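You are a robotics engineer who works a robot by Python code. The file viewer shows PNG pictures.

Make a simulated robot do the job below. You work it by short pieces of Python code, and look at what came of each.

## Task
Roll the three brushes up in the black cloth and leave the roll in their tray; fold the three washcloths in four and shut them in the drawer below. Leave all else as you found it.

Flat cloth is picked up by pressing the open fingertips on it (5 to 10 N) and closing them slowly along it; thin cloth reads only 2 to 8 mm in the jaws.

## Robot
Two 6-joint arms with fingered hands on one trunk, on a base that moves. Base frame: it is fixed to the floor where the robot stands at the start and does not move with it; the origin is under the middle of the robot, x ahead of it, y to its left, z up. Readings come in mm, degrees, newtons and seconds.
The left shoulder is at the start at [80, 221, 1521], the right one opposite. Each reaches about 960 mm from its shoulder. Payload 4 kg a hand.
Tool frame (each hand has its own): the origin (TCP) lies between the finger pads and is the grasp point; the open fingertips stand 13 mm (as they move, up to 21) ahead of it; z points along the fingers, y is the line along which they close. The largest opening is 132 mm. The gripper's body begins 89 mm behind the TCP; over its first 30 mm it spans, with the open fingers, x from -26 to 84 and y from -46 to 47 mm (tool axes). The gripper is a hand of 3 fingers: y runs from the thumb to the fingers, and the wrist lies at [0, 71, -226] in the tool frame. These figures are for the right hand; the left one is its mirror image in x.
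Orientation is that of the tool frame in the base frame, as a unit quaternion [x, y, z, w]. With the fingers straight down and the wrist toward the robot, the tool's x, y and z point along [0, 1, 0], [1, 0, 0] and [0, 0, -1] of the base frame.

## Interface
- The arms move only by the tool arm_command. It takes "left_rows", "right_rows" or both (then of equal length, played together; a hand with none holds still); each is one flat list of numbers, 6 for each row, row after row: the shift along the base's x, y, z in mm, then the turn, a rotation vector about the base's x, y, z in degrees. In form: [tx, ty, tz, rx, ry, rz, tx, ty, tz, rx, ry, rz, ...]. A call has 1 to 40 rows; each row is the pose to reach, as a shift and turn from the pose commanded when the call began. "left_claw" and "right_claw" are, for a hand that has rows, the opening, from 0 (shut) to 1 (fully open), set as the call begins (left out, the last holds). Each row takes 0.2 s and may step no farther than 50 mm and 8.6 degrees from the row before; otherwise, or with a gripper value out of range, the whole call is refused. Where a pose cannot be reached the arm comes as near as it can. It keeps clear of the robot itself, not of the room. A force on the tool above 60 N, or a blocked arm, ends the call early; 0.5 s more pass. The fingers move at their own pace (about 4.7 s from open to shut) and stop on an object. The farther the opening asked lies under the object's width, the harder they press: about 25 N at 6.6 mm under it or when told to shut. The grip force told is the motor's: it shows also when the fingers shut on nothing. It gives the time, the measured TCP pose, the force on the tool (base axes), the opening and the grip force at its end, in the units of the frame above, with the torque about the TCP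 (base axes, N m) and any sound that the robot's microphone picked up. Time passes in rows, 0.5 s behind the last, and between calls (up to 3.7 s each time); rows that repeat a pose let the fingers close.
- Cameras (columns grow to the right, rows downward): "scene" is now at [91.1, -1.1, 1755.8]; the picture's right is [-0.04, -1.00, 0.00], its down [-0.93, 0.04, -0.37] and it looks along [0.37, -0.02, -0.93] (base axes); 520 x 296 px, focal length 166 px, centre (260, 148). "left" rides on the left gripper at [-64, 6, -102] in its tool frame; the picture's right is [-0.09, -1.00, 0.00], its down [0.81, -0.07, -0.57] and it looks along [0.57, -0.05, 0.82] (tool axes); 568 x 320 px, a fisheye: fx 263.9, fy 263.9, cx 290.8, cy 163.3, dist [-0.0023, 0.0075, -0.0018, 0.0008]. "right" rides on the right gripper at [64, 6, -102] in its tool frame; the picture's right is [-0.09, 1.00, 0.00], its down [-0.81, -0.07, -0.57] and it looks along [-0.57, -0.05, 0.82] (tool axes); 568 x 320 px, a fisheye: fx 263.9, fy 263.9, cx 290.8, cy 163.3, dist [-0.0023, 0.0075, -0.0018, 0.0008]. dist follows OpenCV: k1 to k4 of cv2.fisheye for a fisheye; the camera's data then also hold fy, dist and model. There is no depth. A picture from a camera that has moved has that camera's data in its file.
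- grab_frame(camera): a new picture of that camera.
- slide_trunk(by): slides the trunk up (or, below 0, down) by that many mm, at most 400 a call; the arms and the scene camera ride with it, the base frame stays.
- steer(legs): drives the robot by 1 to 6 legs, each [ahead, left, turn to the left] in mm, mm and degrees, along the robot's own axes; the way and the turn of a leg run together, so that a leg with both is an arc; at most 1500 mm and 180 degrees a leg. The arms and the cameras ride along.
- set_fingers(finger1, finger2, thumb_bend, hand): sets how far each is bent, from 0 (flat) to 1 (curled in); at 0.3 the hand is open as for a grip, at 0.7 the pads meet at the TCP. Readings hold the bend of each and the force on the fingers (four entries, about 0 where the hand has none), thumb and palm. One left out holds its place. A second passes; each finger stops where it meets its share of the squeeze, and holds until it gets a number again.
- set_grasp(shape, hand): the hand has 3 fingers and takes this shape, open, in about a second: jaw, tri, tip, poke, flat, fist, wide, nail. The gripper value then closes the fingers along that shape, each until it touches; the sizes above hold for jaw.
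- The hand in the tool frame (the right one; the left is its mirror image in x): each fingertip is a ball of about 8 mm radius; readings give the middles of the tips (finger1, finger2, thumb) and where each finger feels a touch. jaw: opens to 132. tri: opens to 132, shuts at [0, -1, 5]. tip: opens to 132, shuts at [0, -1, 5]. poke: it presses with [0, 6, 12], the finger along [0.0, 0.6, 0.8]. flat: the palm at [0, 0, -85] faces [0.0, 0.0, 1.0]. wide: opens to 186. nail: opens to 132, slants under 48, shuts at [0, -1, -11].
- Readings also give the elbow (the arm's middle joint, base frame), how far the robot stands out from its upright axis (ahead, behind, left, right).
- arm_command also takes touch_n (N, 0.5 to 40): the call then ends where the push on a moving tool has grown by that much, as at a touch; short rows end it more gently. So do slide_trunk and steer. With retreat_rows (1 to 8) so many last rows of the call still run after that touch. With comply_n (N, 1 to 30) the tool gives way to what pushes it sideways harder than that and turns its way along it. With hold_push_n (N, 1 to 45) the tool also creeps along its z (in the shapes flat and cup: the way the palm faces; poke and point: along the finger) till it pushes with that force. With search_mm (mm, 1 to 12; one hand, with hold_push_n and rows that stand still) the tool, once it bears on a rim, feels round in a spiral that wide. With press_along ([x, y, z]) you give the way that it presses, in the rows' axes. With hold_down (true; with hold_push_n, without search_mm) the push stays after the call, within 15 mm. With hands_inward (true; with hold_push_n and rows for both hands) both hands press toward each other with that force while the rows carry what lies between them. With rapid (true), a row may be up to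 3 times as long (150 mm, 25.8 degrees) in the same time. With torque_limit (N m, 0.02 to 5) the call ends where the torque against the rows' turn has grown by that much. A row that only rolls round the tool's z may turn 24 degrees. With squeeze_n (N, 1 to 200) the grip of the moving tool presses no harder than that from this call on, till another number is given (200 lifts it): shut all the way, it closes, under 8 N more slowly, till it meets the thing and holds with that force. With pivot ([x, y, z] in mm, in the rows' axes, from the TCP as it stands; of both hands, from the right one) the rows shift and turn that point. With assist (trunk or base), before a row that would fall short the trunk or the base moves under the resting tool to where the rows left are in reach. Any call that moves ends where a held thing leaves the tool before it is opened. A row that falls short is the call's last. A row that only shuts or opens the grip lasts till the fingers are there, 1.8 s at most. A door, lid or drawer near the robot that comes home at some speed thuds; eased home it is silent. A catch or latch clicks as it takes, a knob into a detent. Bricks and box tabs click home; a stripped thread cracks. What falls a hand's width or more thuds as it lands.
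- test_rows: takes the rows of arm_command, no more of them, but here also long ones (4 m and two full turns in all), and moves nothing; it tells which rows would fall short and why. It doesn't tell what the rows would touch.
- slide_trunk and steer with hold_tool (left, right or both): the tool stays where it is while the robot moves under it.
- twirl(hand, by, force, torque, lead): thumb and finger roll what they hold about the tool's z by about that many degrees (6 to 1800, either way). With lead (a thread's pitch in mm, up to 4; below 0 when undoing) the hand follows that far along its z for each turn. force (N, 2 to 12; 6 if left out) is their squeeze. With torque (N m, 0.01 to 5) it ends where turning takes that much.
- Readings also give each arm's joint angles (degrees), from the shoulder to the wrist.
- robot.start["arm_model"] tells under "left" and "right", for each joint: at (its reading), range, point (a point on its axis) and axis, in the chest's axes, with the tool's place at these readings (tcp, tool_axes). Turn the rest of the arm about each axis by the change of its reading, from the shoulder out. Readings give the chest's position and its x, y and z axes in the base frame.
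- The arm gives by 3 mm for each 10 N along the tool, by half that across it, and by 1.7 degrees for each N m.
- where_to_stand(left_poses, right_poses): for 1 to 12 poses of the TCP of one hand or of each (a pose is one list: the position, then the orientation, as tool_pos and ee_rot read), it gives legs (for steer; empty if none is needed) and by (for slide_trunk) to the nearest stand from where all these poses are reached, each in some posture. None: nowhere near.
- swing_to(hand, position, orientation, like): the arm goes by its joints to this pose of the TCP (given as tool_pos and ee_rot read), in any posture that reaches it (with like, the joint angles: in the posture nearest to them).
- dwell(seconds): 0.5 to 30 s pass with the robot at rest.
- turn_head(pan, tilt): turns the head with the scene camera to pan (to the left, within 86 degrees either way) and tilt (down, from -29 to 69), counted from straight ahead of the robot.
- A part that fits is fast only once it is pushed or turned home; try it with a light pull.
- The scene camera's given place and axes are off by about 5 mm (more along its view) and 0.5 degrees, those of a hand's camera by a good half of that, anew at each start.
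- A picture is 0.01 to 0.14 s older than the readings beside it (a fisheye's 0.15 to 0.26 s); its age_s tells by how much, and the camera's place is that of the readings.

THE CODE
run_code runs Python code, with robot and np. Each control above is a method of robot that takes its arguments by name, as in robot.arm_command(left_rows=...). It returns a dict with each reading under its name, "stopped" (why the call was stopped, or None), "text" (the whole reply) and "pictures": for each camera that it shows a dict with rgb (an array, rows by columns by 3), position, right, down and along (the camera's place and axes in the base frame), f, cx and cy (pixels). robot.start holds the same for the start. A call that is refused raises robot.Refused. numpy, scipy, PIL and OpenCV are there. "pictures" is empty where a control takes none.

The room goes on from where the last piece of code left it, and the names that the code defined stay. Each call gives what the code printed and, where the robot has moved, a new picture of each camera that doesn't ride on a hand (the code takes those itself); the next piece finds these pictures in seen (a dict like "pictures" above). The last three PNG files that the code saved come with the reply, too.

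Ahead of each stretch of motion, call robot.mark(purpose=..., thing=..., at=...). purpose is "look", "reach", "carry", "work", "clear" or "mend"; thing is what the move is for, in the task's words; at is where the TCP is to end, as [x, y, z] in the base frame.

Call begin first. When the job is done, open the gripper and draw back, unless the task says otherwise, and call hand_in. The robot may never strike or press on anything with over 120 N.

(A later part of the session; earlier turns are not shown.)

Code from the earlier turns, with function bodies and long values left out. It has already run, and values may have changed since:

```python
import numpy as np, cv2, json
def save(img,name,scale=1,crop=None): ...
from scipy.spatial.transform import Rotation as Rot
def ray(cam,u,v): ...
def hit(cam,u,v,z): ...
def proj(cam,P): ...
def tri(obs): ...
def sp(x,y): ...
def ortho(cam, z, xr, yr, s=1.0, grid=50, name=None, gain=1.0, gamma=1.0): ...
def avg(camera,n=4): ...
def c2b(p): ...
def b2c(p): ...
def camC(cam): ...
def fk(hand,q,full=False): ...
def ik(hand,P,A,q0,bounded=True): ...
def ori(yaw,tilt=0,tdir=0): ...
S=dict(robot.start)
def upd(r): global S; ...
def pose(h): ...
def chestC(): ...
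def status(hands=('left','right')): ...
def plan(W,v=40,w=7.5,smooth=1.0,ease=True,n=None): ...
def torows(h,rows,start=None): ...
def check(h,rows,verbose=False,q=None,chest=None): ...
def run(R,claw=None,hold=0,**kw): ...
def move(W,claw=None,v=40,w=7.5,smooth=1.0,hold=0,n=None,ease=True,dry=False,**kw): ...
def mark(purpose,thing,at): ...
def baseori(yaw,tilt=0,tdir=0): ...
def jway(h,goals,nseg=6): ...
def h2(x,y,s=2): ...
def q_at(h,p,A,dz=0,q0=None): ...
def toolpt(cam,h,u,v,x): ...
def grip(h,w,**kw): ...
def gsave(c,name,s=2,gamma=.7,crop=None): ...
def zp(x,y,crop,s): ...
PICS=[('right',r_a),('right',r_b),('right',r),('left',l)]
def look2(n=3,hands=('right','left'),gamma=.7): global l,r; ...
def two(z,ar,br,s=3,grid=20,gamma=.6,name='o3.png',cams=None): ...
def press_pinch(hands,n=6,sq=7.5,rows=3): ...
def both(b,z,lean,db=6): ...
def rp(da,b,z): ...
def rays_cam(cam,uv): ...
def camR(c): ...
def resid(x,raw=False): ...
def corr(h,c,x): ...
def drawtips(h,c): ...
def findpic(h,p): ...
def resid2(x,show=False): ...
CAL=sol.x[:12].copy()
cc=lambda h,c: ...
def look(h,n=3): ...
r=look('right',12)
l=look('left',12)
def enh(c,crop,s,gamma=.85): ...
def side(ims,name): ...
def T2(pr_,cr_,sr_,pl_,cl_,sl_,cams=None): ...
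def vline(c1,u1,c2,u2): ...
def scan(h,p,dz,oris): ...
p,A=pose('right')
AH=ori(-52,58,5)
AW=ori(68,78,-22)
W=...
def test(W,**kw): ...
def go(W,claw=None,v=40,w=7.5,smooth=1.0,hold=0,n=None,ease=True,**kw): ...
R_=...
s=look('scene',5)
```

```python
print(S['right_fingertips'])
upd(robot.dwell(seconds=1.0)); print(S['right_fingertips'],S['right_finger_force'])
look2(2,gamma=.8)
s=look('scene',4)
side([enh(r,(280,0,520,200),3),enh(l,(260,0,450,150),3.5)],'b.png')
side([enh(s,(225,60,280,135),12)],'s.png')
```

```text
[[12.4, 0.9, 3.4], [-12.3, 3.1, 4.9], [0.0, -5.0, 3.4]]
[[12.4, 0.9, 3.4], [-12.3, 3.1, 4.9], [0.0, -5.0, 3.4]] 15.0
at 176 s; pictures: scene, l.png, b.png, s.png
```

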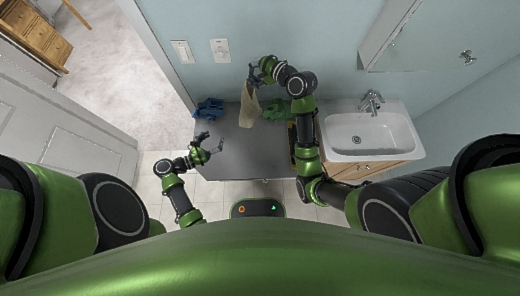

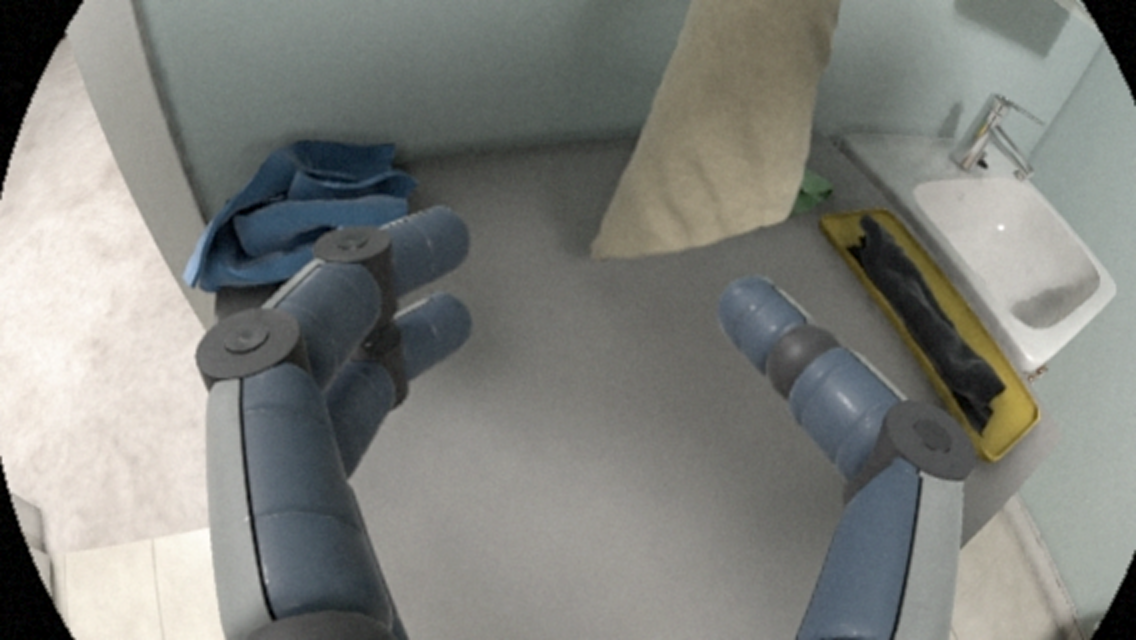

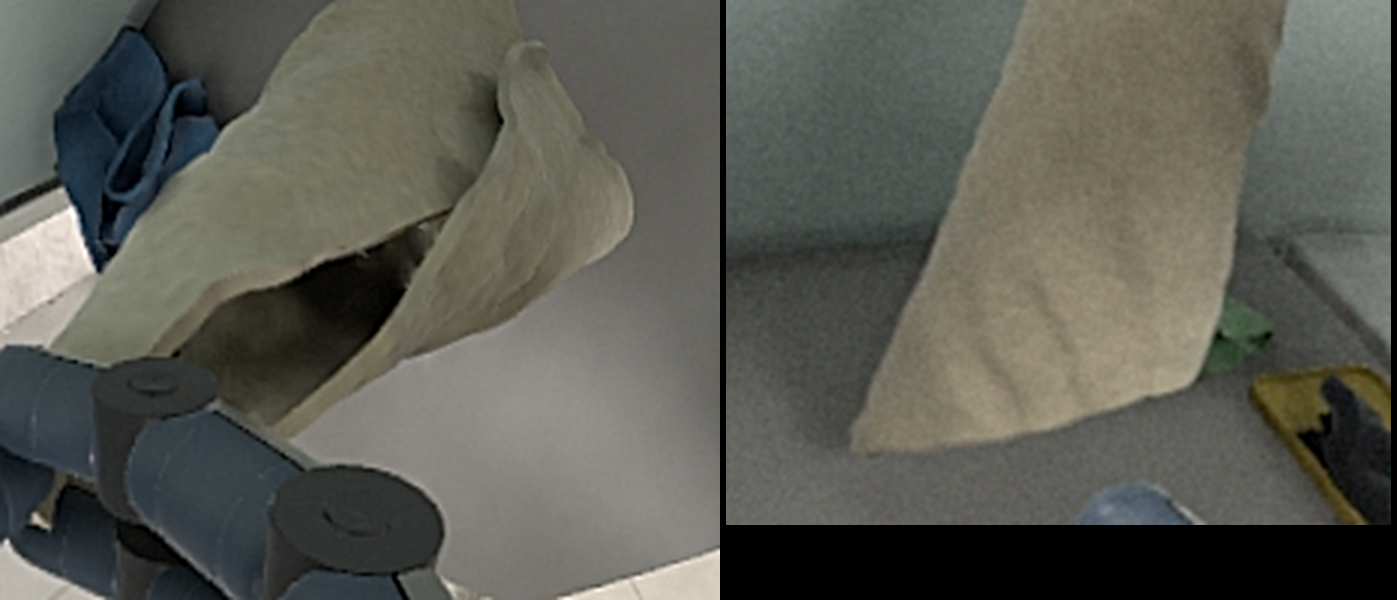

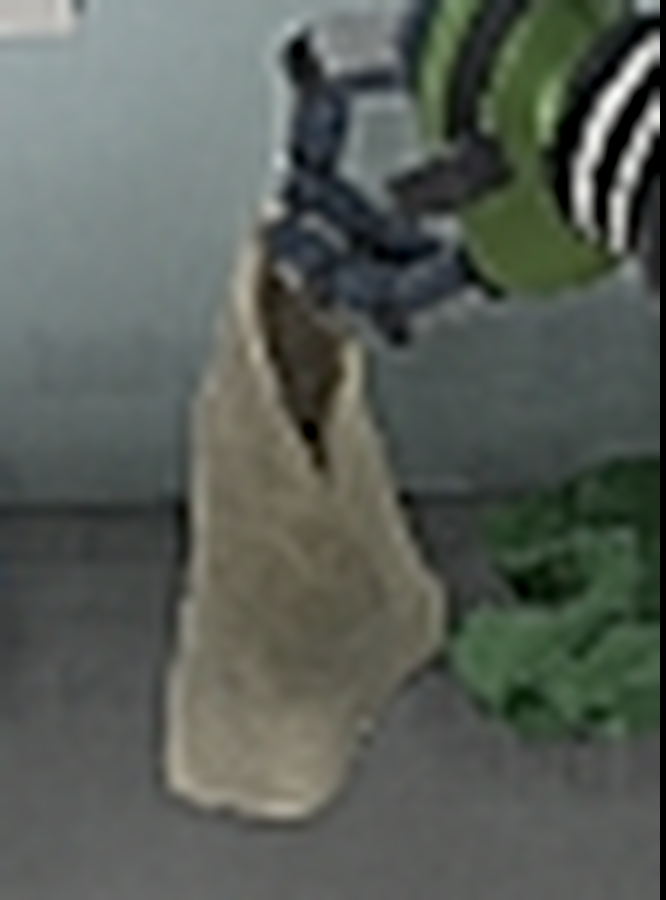

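```python
mark('work','beige washcloth',[850,-30,1245])
go({'right':[([830,-22,1245],ori(-90,50,28)),([850,-30,1245],ori(-45,58,8))]},v=25,w=6)
status(); print(S['right_fingertips'])
```

```text
NOTE: ["right joints allow a turn about the tool's z of: [100.0, -30.0]"]
left p [ 648.7  167.4 1056.6] y [0.4, 0.91, -0.07] z [0.86, -0.41, -0.31] F [ 3.4 -0.2 -0.7] w 59.7 gf 0.1 ff [0.0, 0.0, 0.1, 0.0, 0.0, 0.0] q [32.4, -23.9, 0.0, 114.2, 79.1, -98.3, 13.5]
right p [ 849.7  -29.9 1245.1] y [0.43, -0.75, 0.51] z [0.84, 0.11, -0.53] F [-0.5 -0.5 -1. ] w 0.0 gf 14.8 ff [0.0, 0.0, 0.0, 0.1, 0.0, 0.1] q [-18.1, 19.4, 0.0, 118.5, 25.7, -101.1, 60.7]
t 180.8 stopped None chest [ 214.2  -18.  1515.4]
[[12.4, 0.9, 3.4], [-12.3, 3.1, 4.9], [0.0, -5.0, 3.4]]
at 181 s; pictures: scene
```

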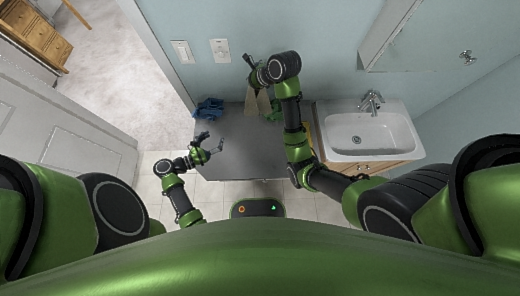

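```python
look2(1,gamma=.8)
s=look('scene',3)
side([enh(s,(225,60,280,135),10),enh(l,(260,0,450,170),4)],'s.png')
```

```text
at 182 s; pictures: r.png, l.png, s.png
```

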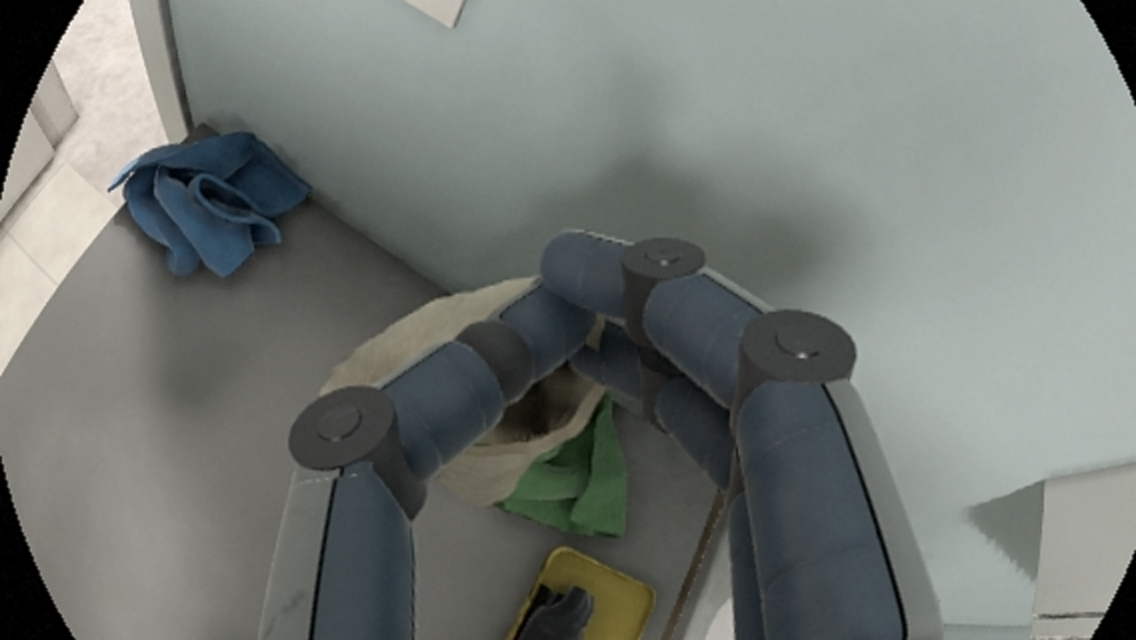

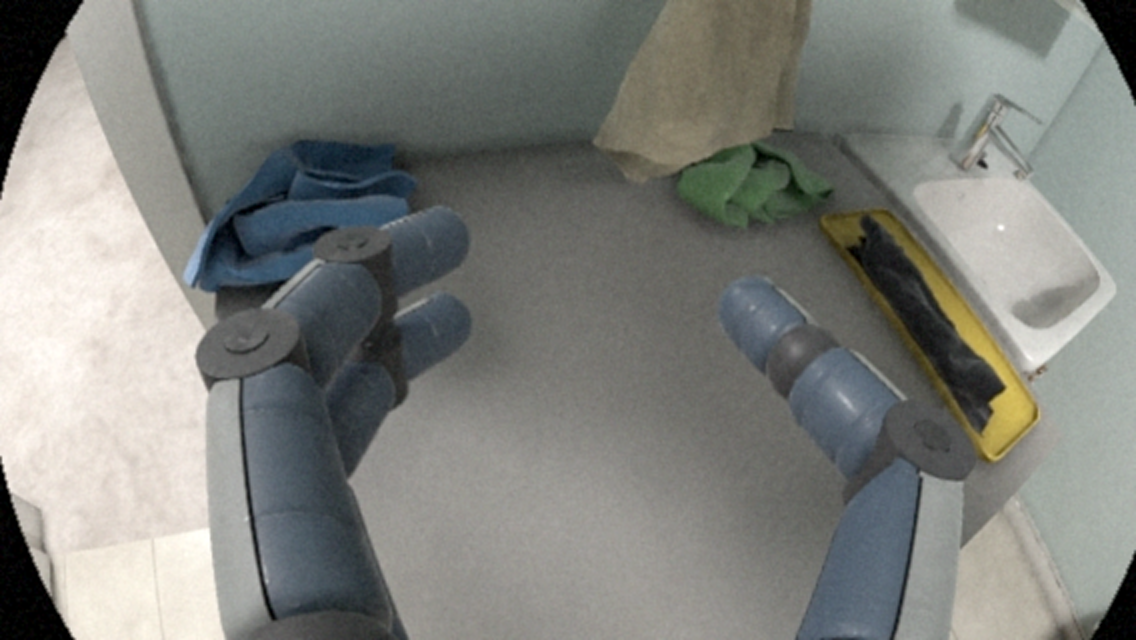

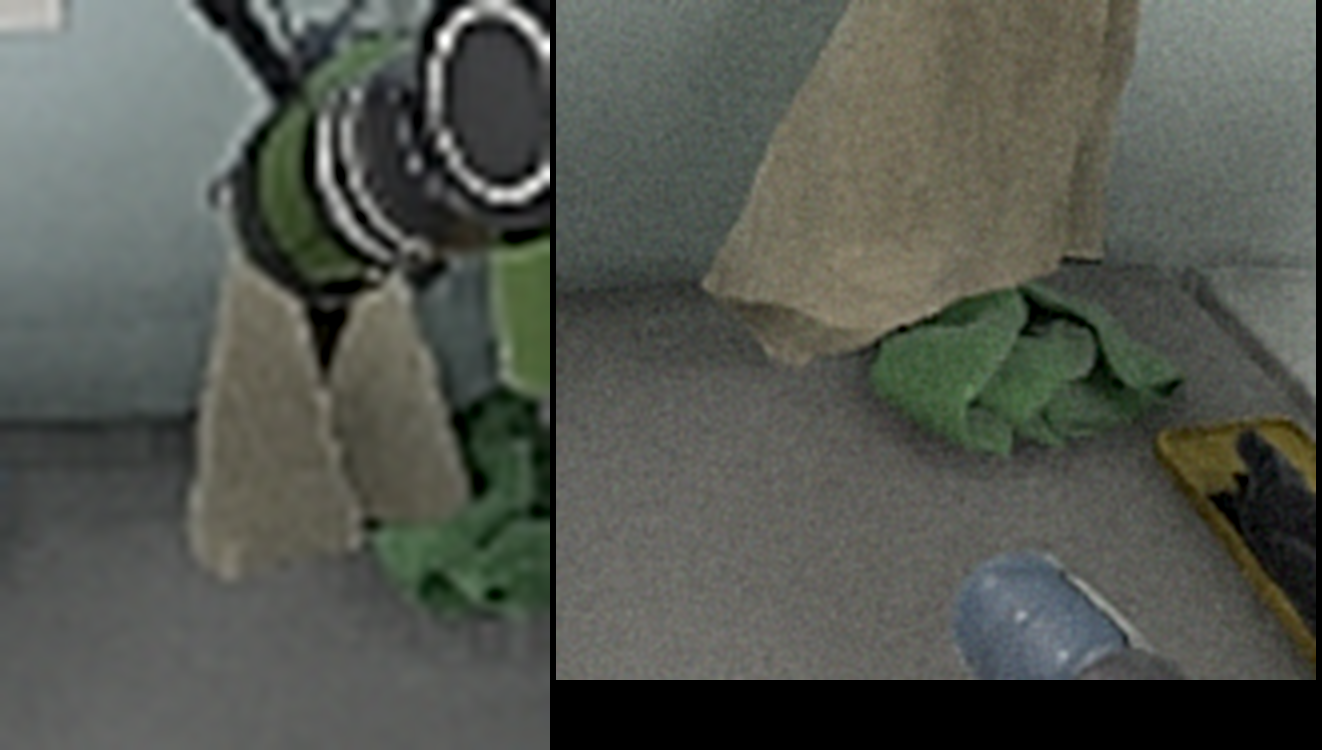

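```python
look2(3,gamma=.8)
s=look('scene',5)
side([enh(s,(225,60,280,135),10),enh(l,(260,0,450,170),4)],'s.png')
```

```text
at 182 s; pictures: r.png, l.png, s.png
```

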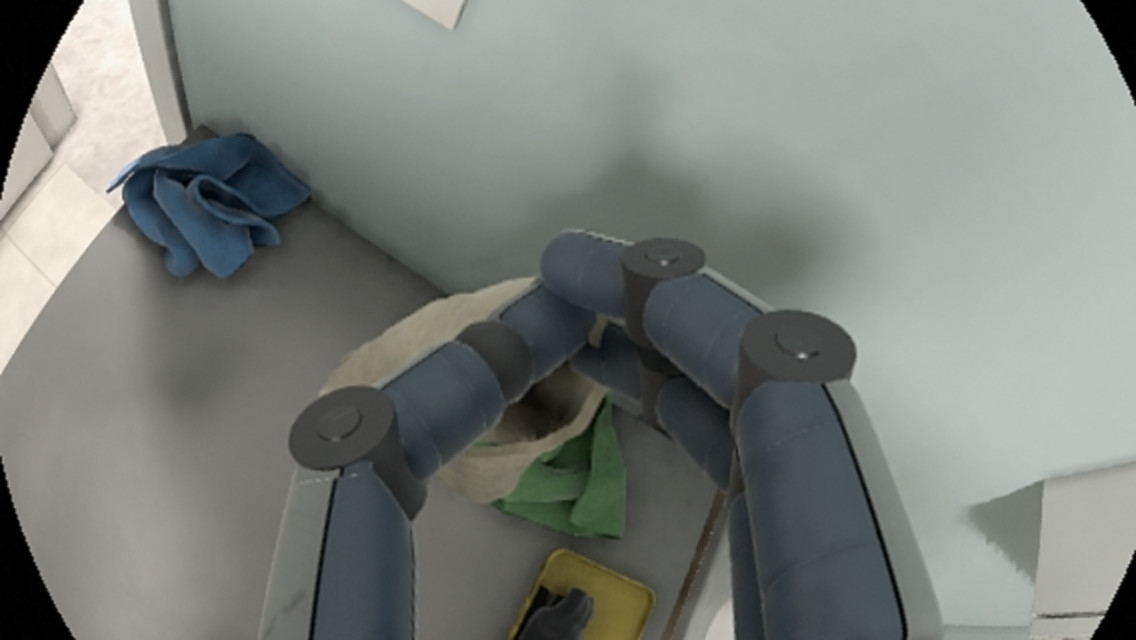

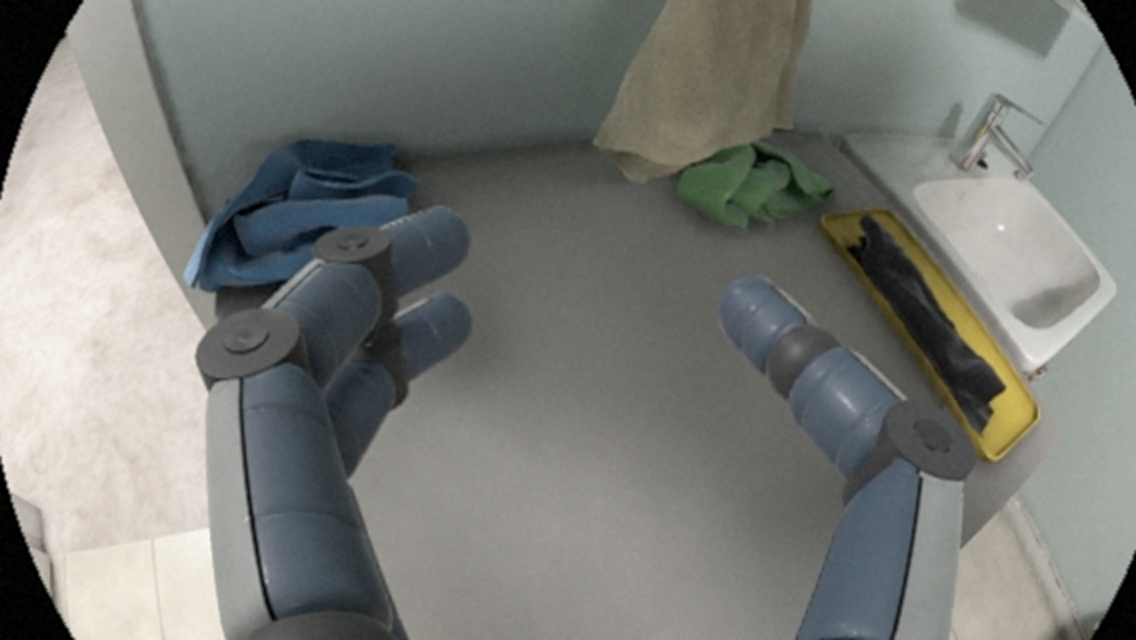

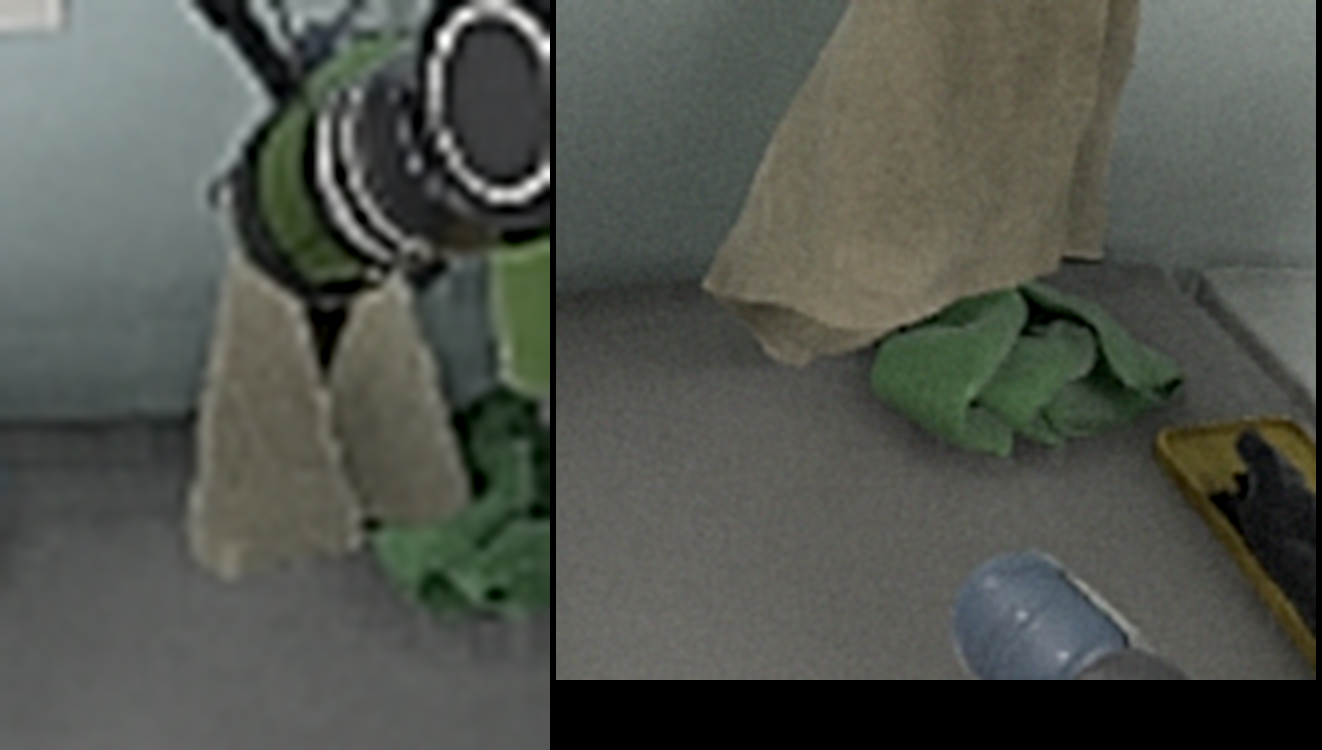

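```python
_look=look
def look(h,n=3):
    c=camC(avg(h,n))
    if h in('left','right'): return corr(h,c,CAL)
    Rr=Rot.from_euler('x',-0.5,degrees=True).as_matrix()
    for k in('right','down','along'): c[k]=Rr@c[k]
    c['position']=c['position']+[3,-9,0]
    return c
s=look('scene',5)
for P in ([885.1,364.5,861.6],[1017.5,177.6,860.9],[497,250,840.5]): print(proj(s,P))
sc_=(225,60);lc_=(260,0)
print('C1',tri([(s,*zp(357,545,sc_,10)),(l,*zp(504,268,lc_,4))]))
print('right low',tri([(s,*zp(465,510,sc_,10)),(l,*zp(545,258,lc_,4))]))
print('left bulge',tri([(s,*zp(195,545,sc_,10)),(l,*zp(150,287,lc_,4))]))
print('bottom',tri([(s,*zp(230,578,sc_,10)),(l,*zp(243,363,lc_,4))]))
print('edge',tri([(s,*zp(325,400,sc_,10)),(l,*zp(548,20,lc_,4))]))
print(s['position'],l['position'])
ortho(s,840.5,(450,1060),(-450,450),1.3,name='o.png')
```

```text
[191.8 117. ]
[222.9  98.9]
[206.2 179.2]
C1 (array([812.1, -57.5, 983. ]), [0.2, 0.2])
right low (array([ 846.3, -120. ,  963.1]), [0.2, 0.2])
left bulge (array([860.6,  41.7, 933.7]), [12.6, 12.6])
bottom (array([838.8,  17. , 919.3]), [4.3, 4.3])
edge (array([ 830.1,  -43.9, 1076.3]), [5.0, 5.0])
[ 305.7  -29.3 1750.1] [ 584.1  213.2 1149.7]
at 182 s; pictures: o.png
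```

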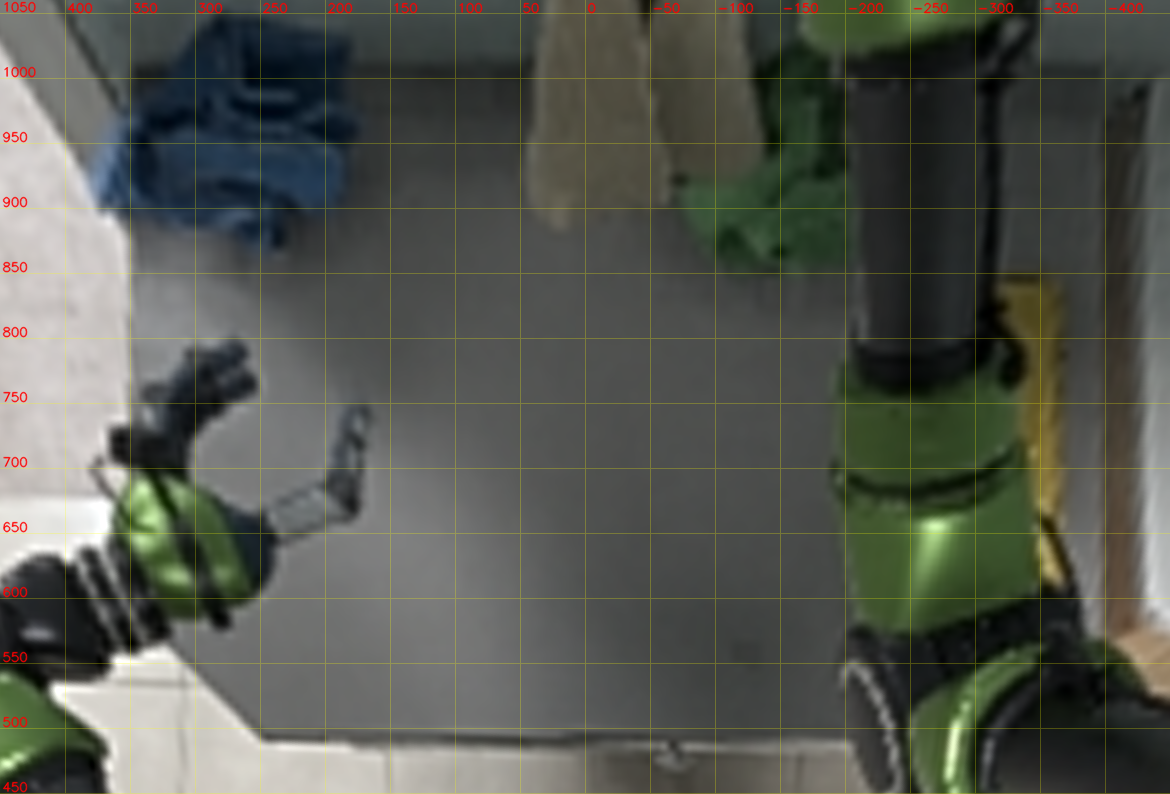

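```python
AG=ori(130,70,40)
pr,Ar=pose('right')
corner=np.array([812,-57+110,983.])
tg=corner+[2,22,18]
pre=tg-80*AG[:,2]
W={'right':[(pr+[0,55,0],Ar),(pr+[0,110,0],Ar)],'left':[([690,90,1040],ori(100,70,10)),(pre,AG)]}
R_,t=test(W,v=16,w=6); print(t,pre,[check(h,R_[h]) for h in R_],check('left',[(tg,AG)]))
if t==['every row is in reach']:
    mark('reach','beige washcloth',tg)
    run(R_,claw={'left':40})
    status()
```

```text
["left hand would fall short: row 1, 2, 3, 4, 5, 6, 7, 8, 9, 10, 11, 12, 13 (row 1: the arm would meet the robot's body; short by 7.0 mm and 3.0 degrees; another posture of the arm reaches the last pose; with assist the robot looks for a place from which the rows are in reach)"] [ 756.4   26.7 1028.4] [(0.0, array([-31.1,  25.1,   0. , 108.8,  17.3, -94.1,  67.7])), (7.7, array([-44.5,  -2.8,   0. ,  94.9, -63.5, -45.6, 172. ]))] (0.0, array([-33.7,   0.2,   0. ,  85.6, 111.7,  33.2,  -3. ]))
at 182 s; pictures: scene
```

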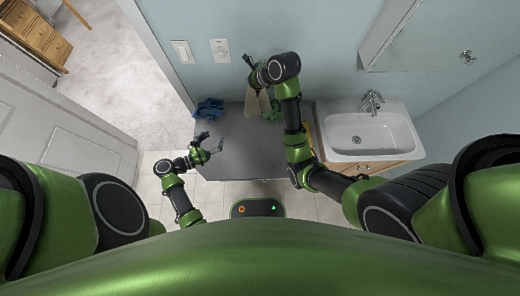

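```python
look2(2,gamma=.8)
s=look('scene',4)
side([enh(s,(205,60,280,145),10)],'s.png')
```

```text
at 182 s; pictures: r.png, l.png, s.png
```

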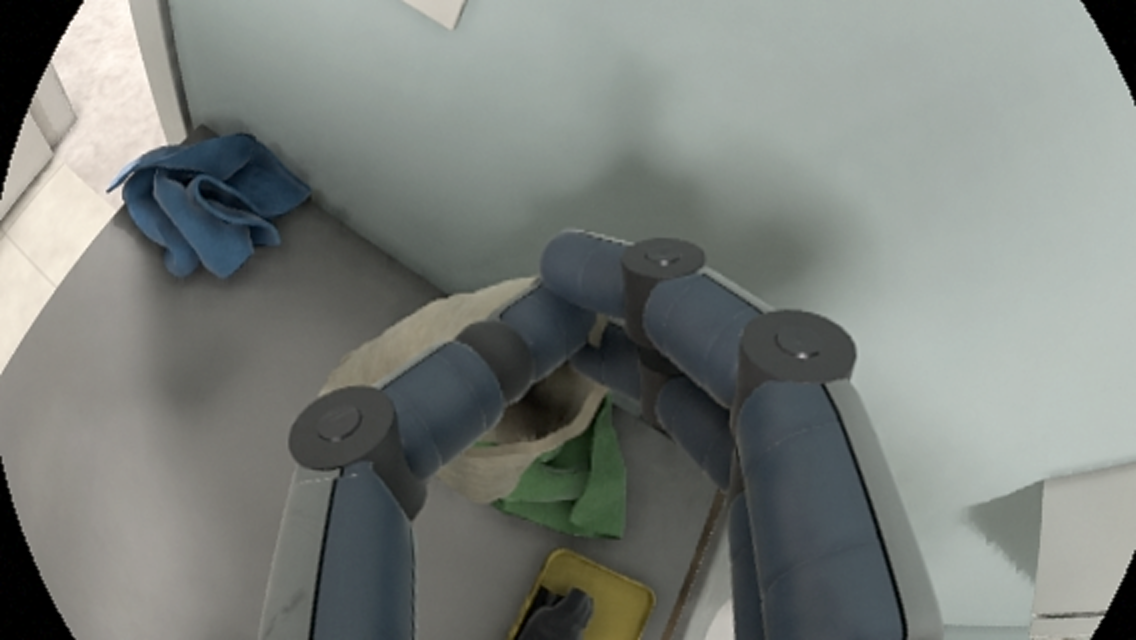

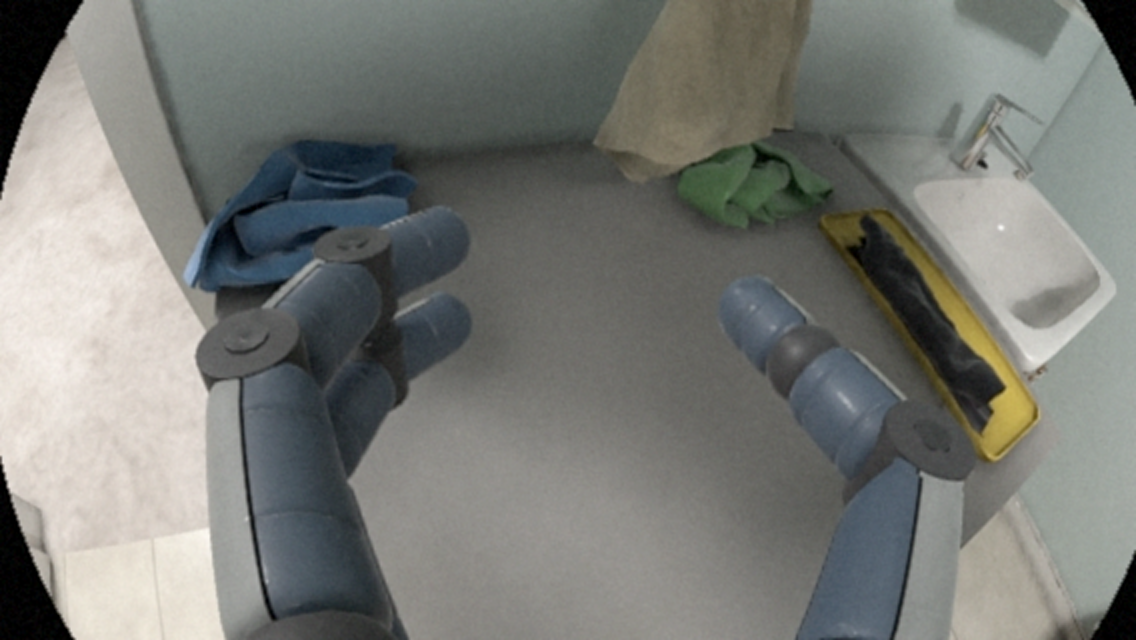

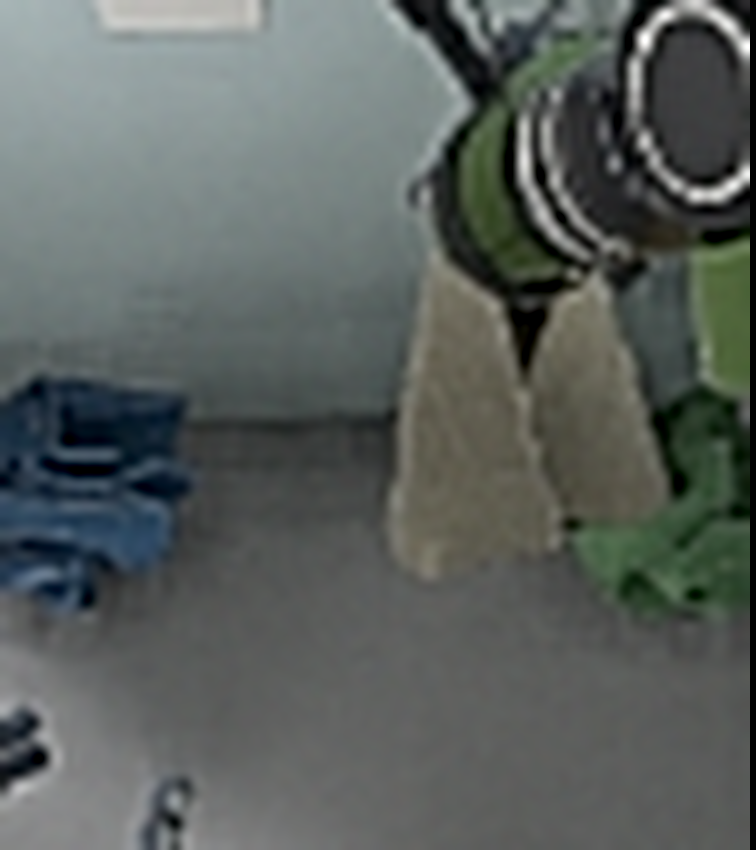

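```python
pl,Al=pose('left')
for back in (60,100):
  for az,tilt in ((40,55),(30,55),(30,60),(20,60)):
    AG=ori(90+az,tilt,az); pre=tg-80*AG[:,2]; sh=np.array([back,0,0])
    W={'left':[(pl+[30,0,0],Al),(np.array([690,110,1050])+sh,ori(95,62,5)),(pre+sh,AG),(tg+sh,AG)]}
    R_,t=test(W,v=25,w=7); print(back,az,tilt,check('left',R_['left']),t[0][:170])
```

```text
60 40 55 (0.0, array([-25.9,   9. ,   0. ,  83.9, -32.7, -34.9, 151.2])) every row is in reach
60 30 55 (0.0, array([-22.3,   5.6,   0. ,  88.1, -11.6, -30.4, 127.2])) every row is in reach
60 30 60 (0.0, array([-23.5,   4.8,   0. ,  86.3, -20.4, -25.3, 132.5])) every row is in reach
60 20 60 (0.0, array([-18.8,   2.3,   0. ,  89.2,  11.9, -24.6,  97.5])) every row is in reach
100 40 55 (0.0, array([-23.8,  14.9,   0. ,  75.9, -31.6, -32.1, 149.9])) every row is in reach
100 30 55 (0.0, array([-20.4,  11.6,   0. ,  80.5,  -8.7, -28.5, 124. ])) every row is in reach
100 30 60 (0.0, array([-21.4,  10.7,   0. ,  78.8, -17.2, -23.2, 129.1])) every row is in reach
100 20 60 (0.0, array([-17.1,   8.3,   0. ,  82. ,  16.3, -23.8,  92.7])) every row is in reach
at 182 s; pictures: scene
```

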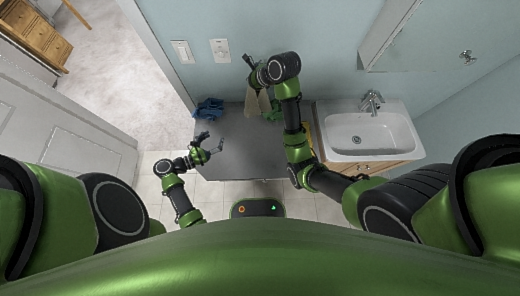

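```python
mark('reach','beige washcloth',tg)
upd(robot.steer(legs=[[-80,0,0]],hold_tool='right'))
pl,Al=pose('left');pr,Ar=pose('right')
AG=ori(127,57,37); pre=tg-80*AG[:,2]
W={'right':[(pr+[0,10,0],Ar),(pr+[0,65,0],Ar),(pr+[0,110,0],Ar)],'left':[(pl+[35,-3,0],Al),([690,100,1050],ori(95,62,5)),(pre,AG)]}
go(W,v=20,w=6.5,claw={'left':40})
status()
```

```text
NOTE: ["left joints allow a turn about the tool's z of: [130.0, -10.0]", "right joints allow a turn about the tool's z of: [100.0, -250.0]"]
left p [ 760.6   35.4 1044.5] y [-0.6, 0.8, 0.0] z [0.67, 0.5, -0.54] F [ 3.9 -2.6 -1. ] w 38.6 gf 0.1 ff [0.0, 0.0, 0.0, 0.0, 0.1, 0.1] q [-32.5, 5.6, 0.0, 94.5, -34.1, -41.9, 149.8]
right p [ 849.1   79.4 1244.6] y [0.42, -0.75, 0.51] z [0.84, 0.11, -0.53] F [ 0.5 -0.7 -1.2] w 0.0 gf 15.2 ff [0.0, 0.0, 0.0, 0.1, 0.1, 0.0] q [-26.8, 33.2, 0.0, 94.5, 19.7, -88.9, 62.4]
t 187.9 stopped None chest [ 135.6  -18.5 1515.4]
at 188 s; pictures: scene
```

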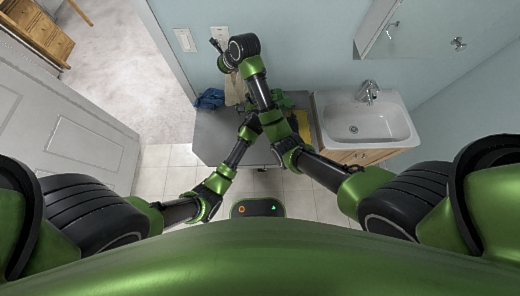

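```python
look2(2,gamma=.8)
s=look('scene',4)
side([enh(s,(205,60,280,145),10)],'s.png')
print(proj(l,corner)*2,proj(l,tg)*2)
```

```text
[627.3 249.5] [590.4 186.5]
at 192 s; pictures: r.png, l.png, s.png
```

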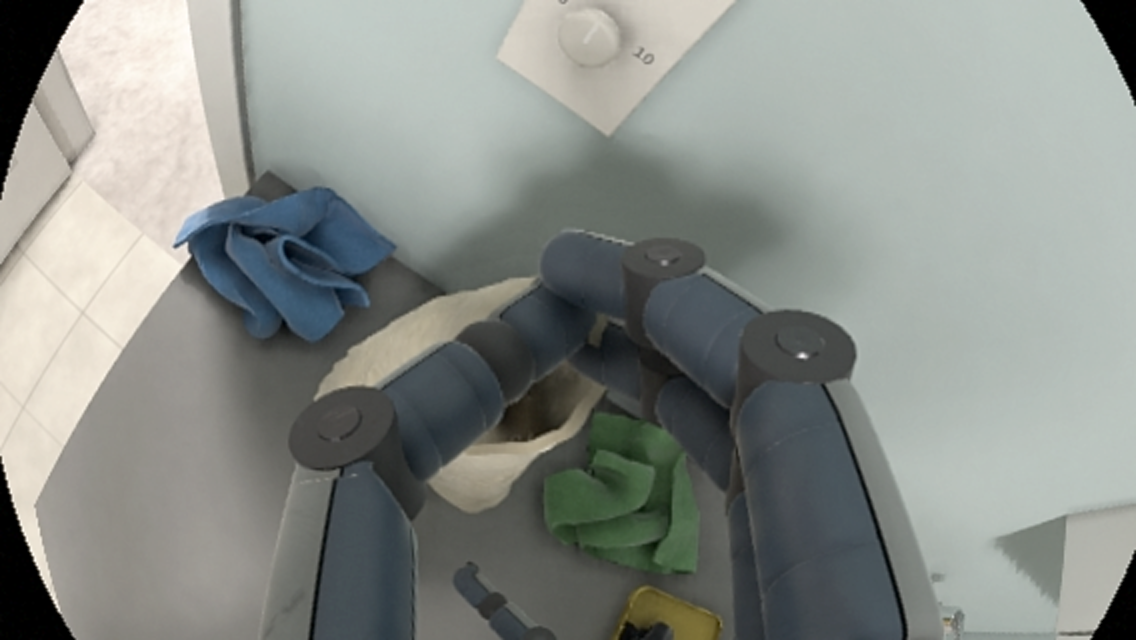

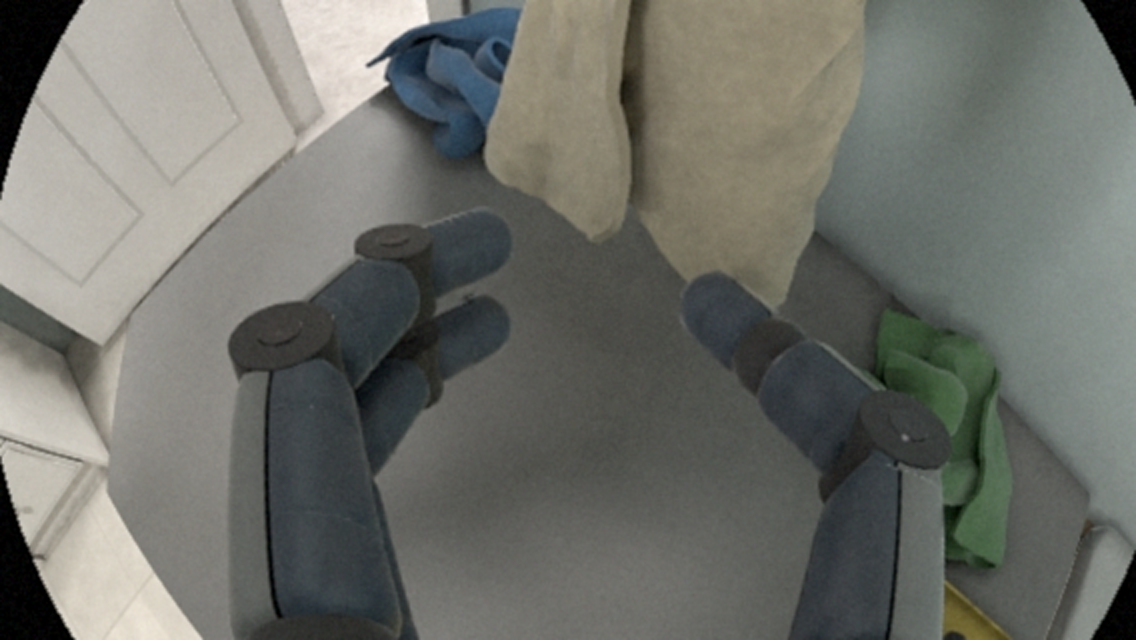

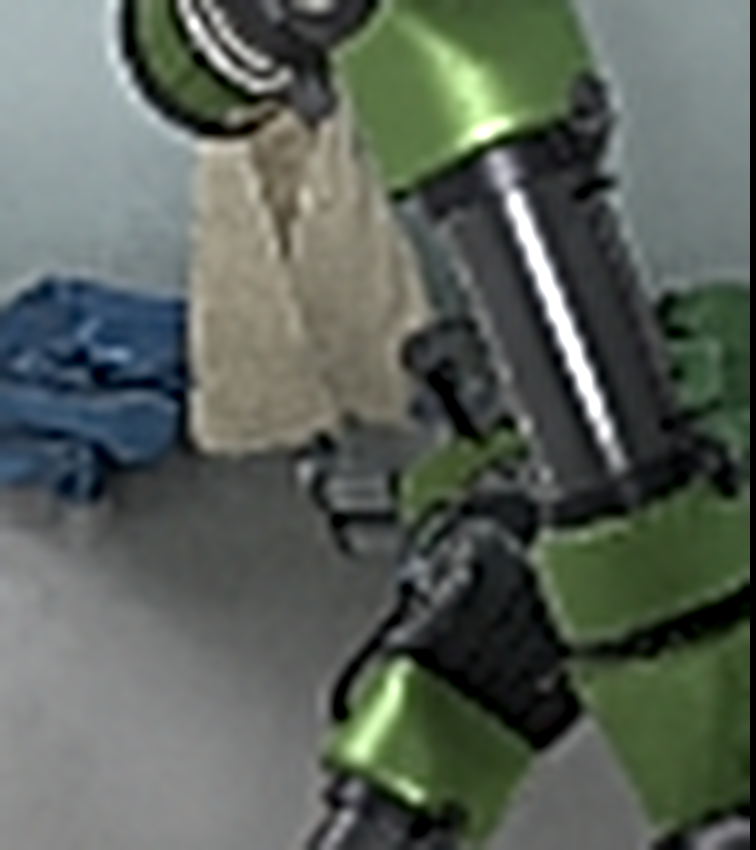

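```python
l=look('left',12); r=look('right',8); s=look('scene',12)
side([enh(l,(230,0,400,160),5.5),enh(s,(220,65,255,115),14)],'b.png')
side([enh(r,(150,130,320,270),6)],'r.png')
```

```text
at 192 s; pictures: b.png, r.png
```

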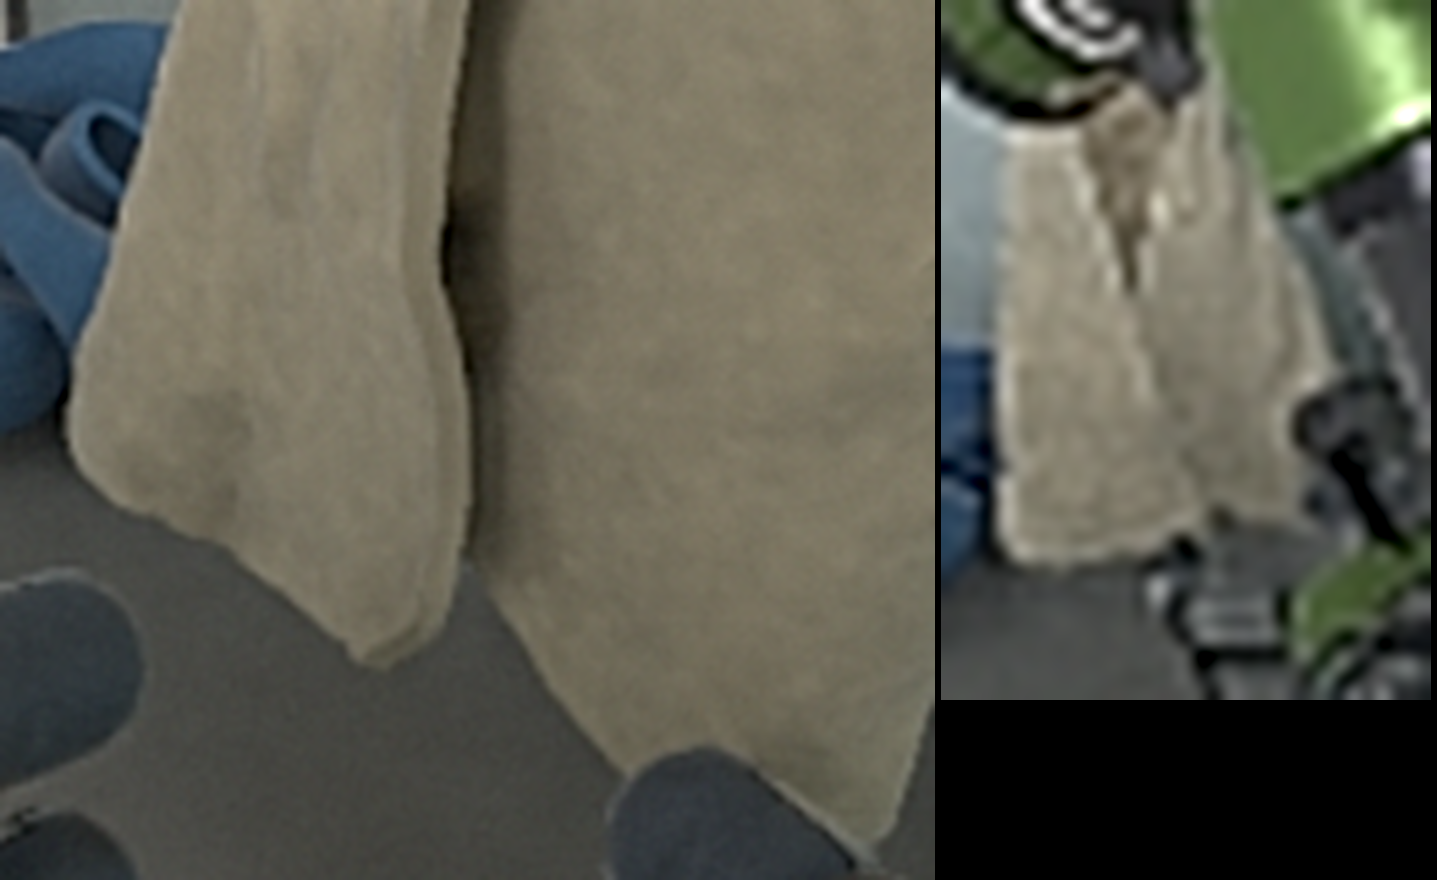

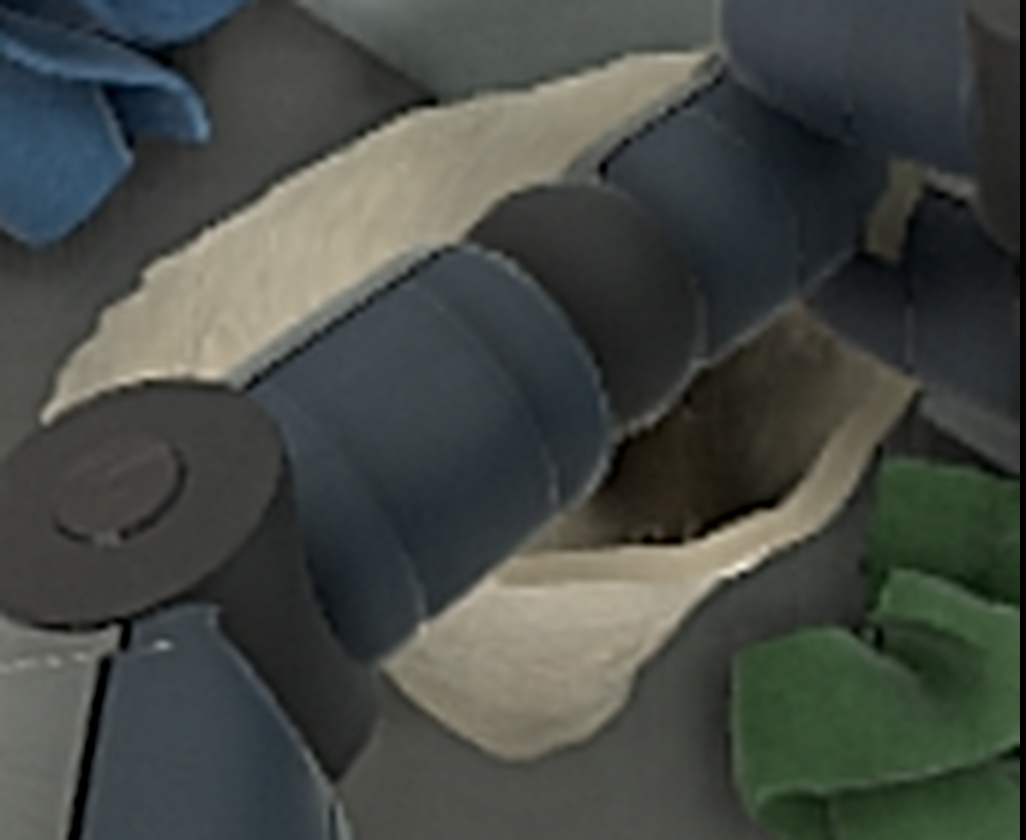

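```python
lc_=(230,0);sc_=(220,65)
print(tri([(s,*zp(259,540,sc_,14)),(l,*zp(370,660,lc_,5.5))]))
print(tri([(s,*zp(215,390,sc_,14)),(l,*zp(425,270,lc_,5.5))]))
print(tri([(s,*zp(100,560,sc_,14)),(l,*zp(80,460,lc_,5.5))]))
for uv in [(370,660),(445,560),(450,400),(425,270),(230,545)]:
    o,d=ray(l,*zp(*uv,lc_,5.5)); print(uv,[o+d*(a_-o[0])/d[0] for a_ in (805,815)])
print(l['position'])
```

```text
(array([801.9,  62.5, 991.9]), [0.2, 0.2])
(array([ 821.1,   73. , 1048.1]), [5.1, 5.1])
(array([813. , 129.7, 967.7]), [0.6, 0.6])
(370, 660) [array([805. ,  64.3, 986.5]), array([815. ,  70. , 967.9])]
(445, 560) [array([ 805. ,   57. , 1017.5]), array([ 815. ,   61.9, 1002.3])]
(450, 400) [array([ 805. ,   60.8, 1042.9]), array([ 815. ,   66.2, 1030.6])]
(425, 270) [array([ 805. ,   66.5, 1057.9]), array([ 815. ,   72.4, 1047.2])]
(230, 545) [array([805. ,  89.9, 989.5]), array([815. ,  98.4, 971.2])]
[ 713.9   12.5 1155.5]
at 192 s; pictures: none, as the robot has not moved
```

```python
tg=np.array([813,79,1002.])-4*AG[:,2]
go({'left':[(tg-30*AG[:,2],AG),(tg,AG)]},v=[16,9],smooth=.5)
status(['left'])
look2(1,hands=['left'],gamma=.8)
```

```text
NOTE: ["left joints allow a turn about the tool's z of: [340.0, -10.0]"]
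left p [ 810.2   77.3 1004. ] y [-0.61, 0.8, 0.0] z [0.67, 0.51, -0.54] F [ 3.9 -2.7 -0.6] w 38.6 gf 0.0 ff [0.0, 0.1, 0.0, 0.0, 0.0, 0.2] q [-24.6, 9.5, 0.0, 82.9, -30.3, -31.5, 146.2]
t 193.6 stopped None chest [ 135.6  -18.2 1515.4]
at 194 s; pictures: scene, l.png
```

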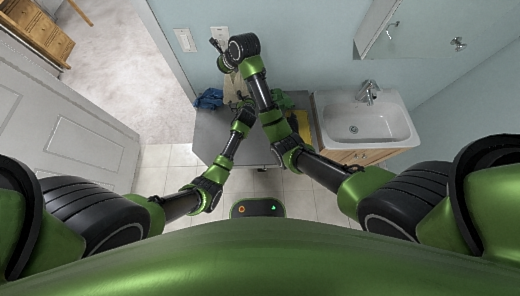

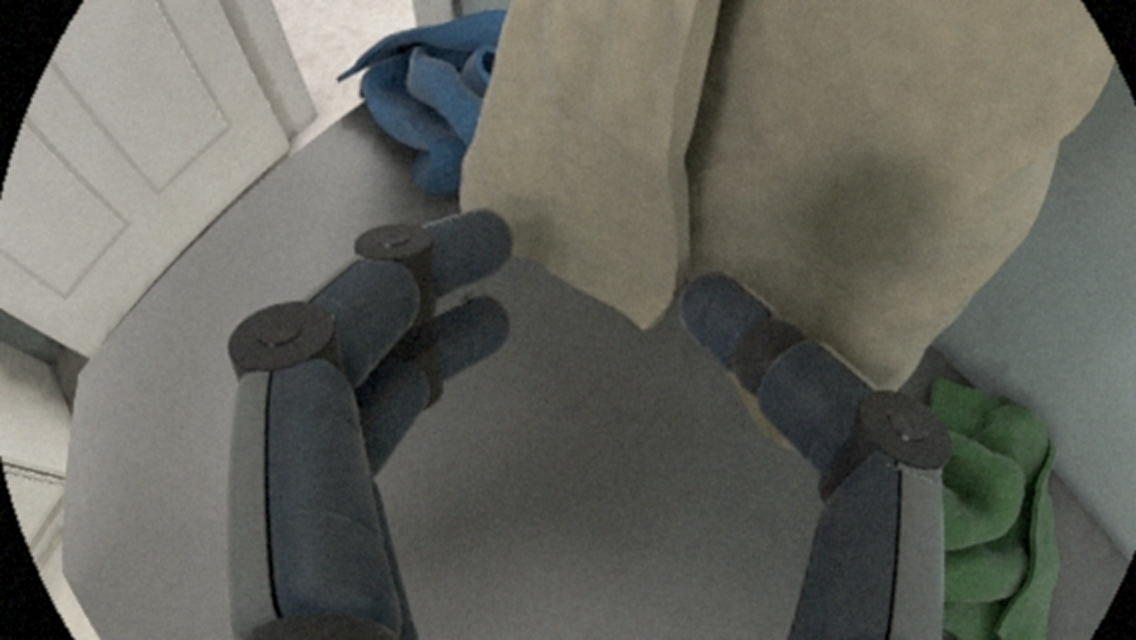

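```python
lprev=[c for h,c in PICS if h=='left'][-2]
pl,Al=pose('left')
for a_,b_ in [((370,660),(648,328)),((425,270),(676,160)),((230,545),(525,257))]:
    P,e=tri([(lprev,*zp(*a_,(230,0),5.5)),(l,*h2(*b_))]); print(P,e,Al.T@(P-pl))
```

```text
[826.5  70.9 959.5] [6.6, 6.6] [ 32.4 -15.1  31.8]
[ 828.2   78.6 1036.4] [2.4, 2.4] [-35.5  -9.8  -4.9]
[846.9 130.7 910.5] [4.2, 4.2] [ 45.   20.1 102.5]
at 194 s; pictures: none, as the robot has not moved
```

```python
look2(6,gamma=.8); s=look('scene',10)
side([enh(l,(210,40,400,200),5),enh(s,(220,65,260,125),12)],'b.png')
```

```text
at 194 s; pictures: r.png, l.png, b.png
```

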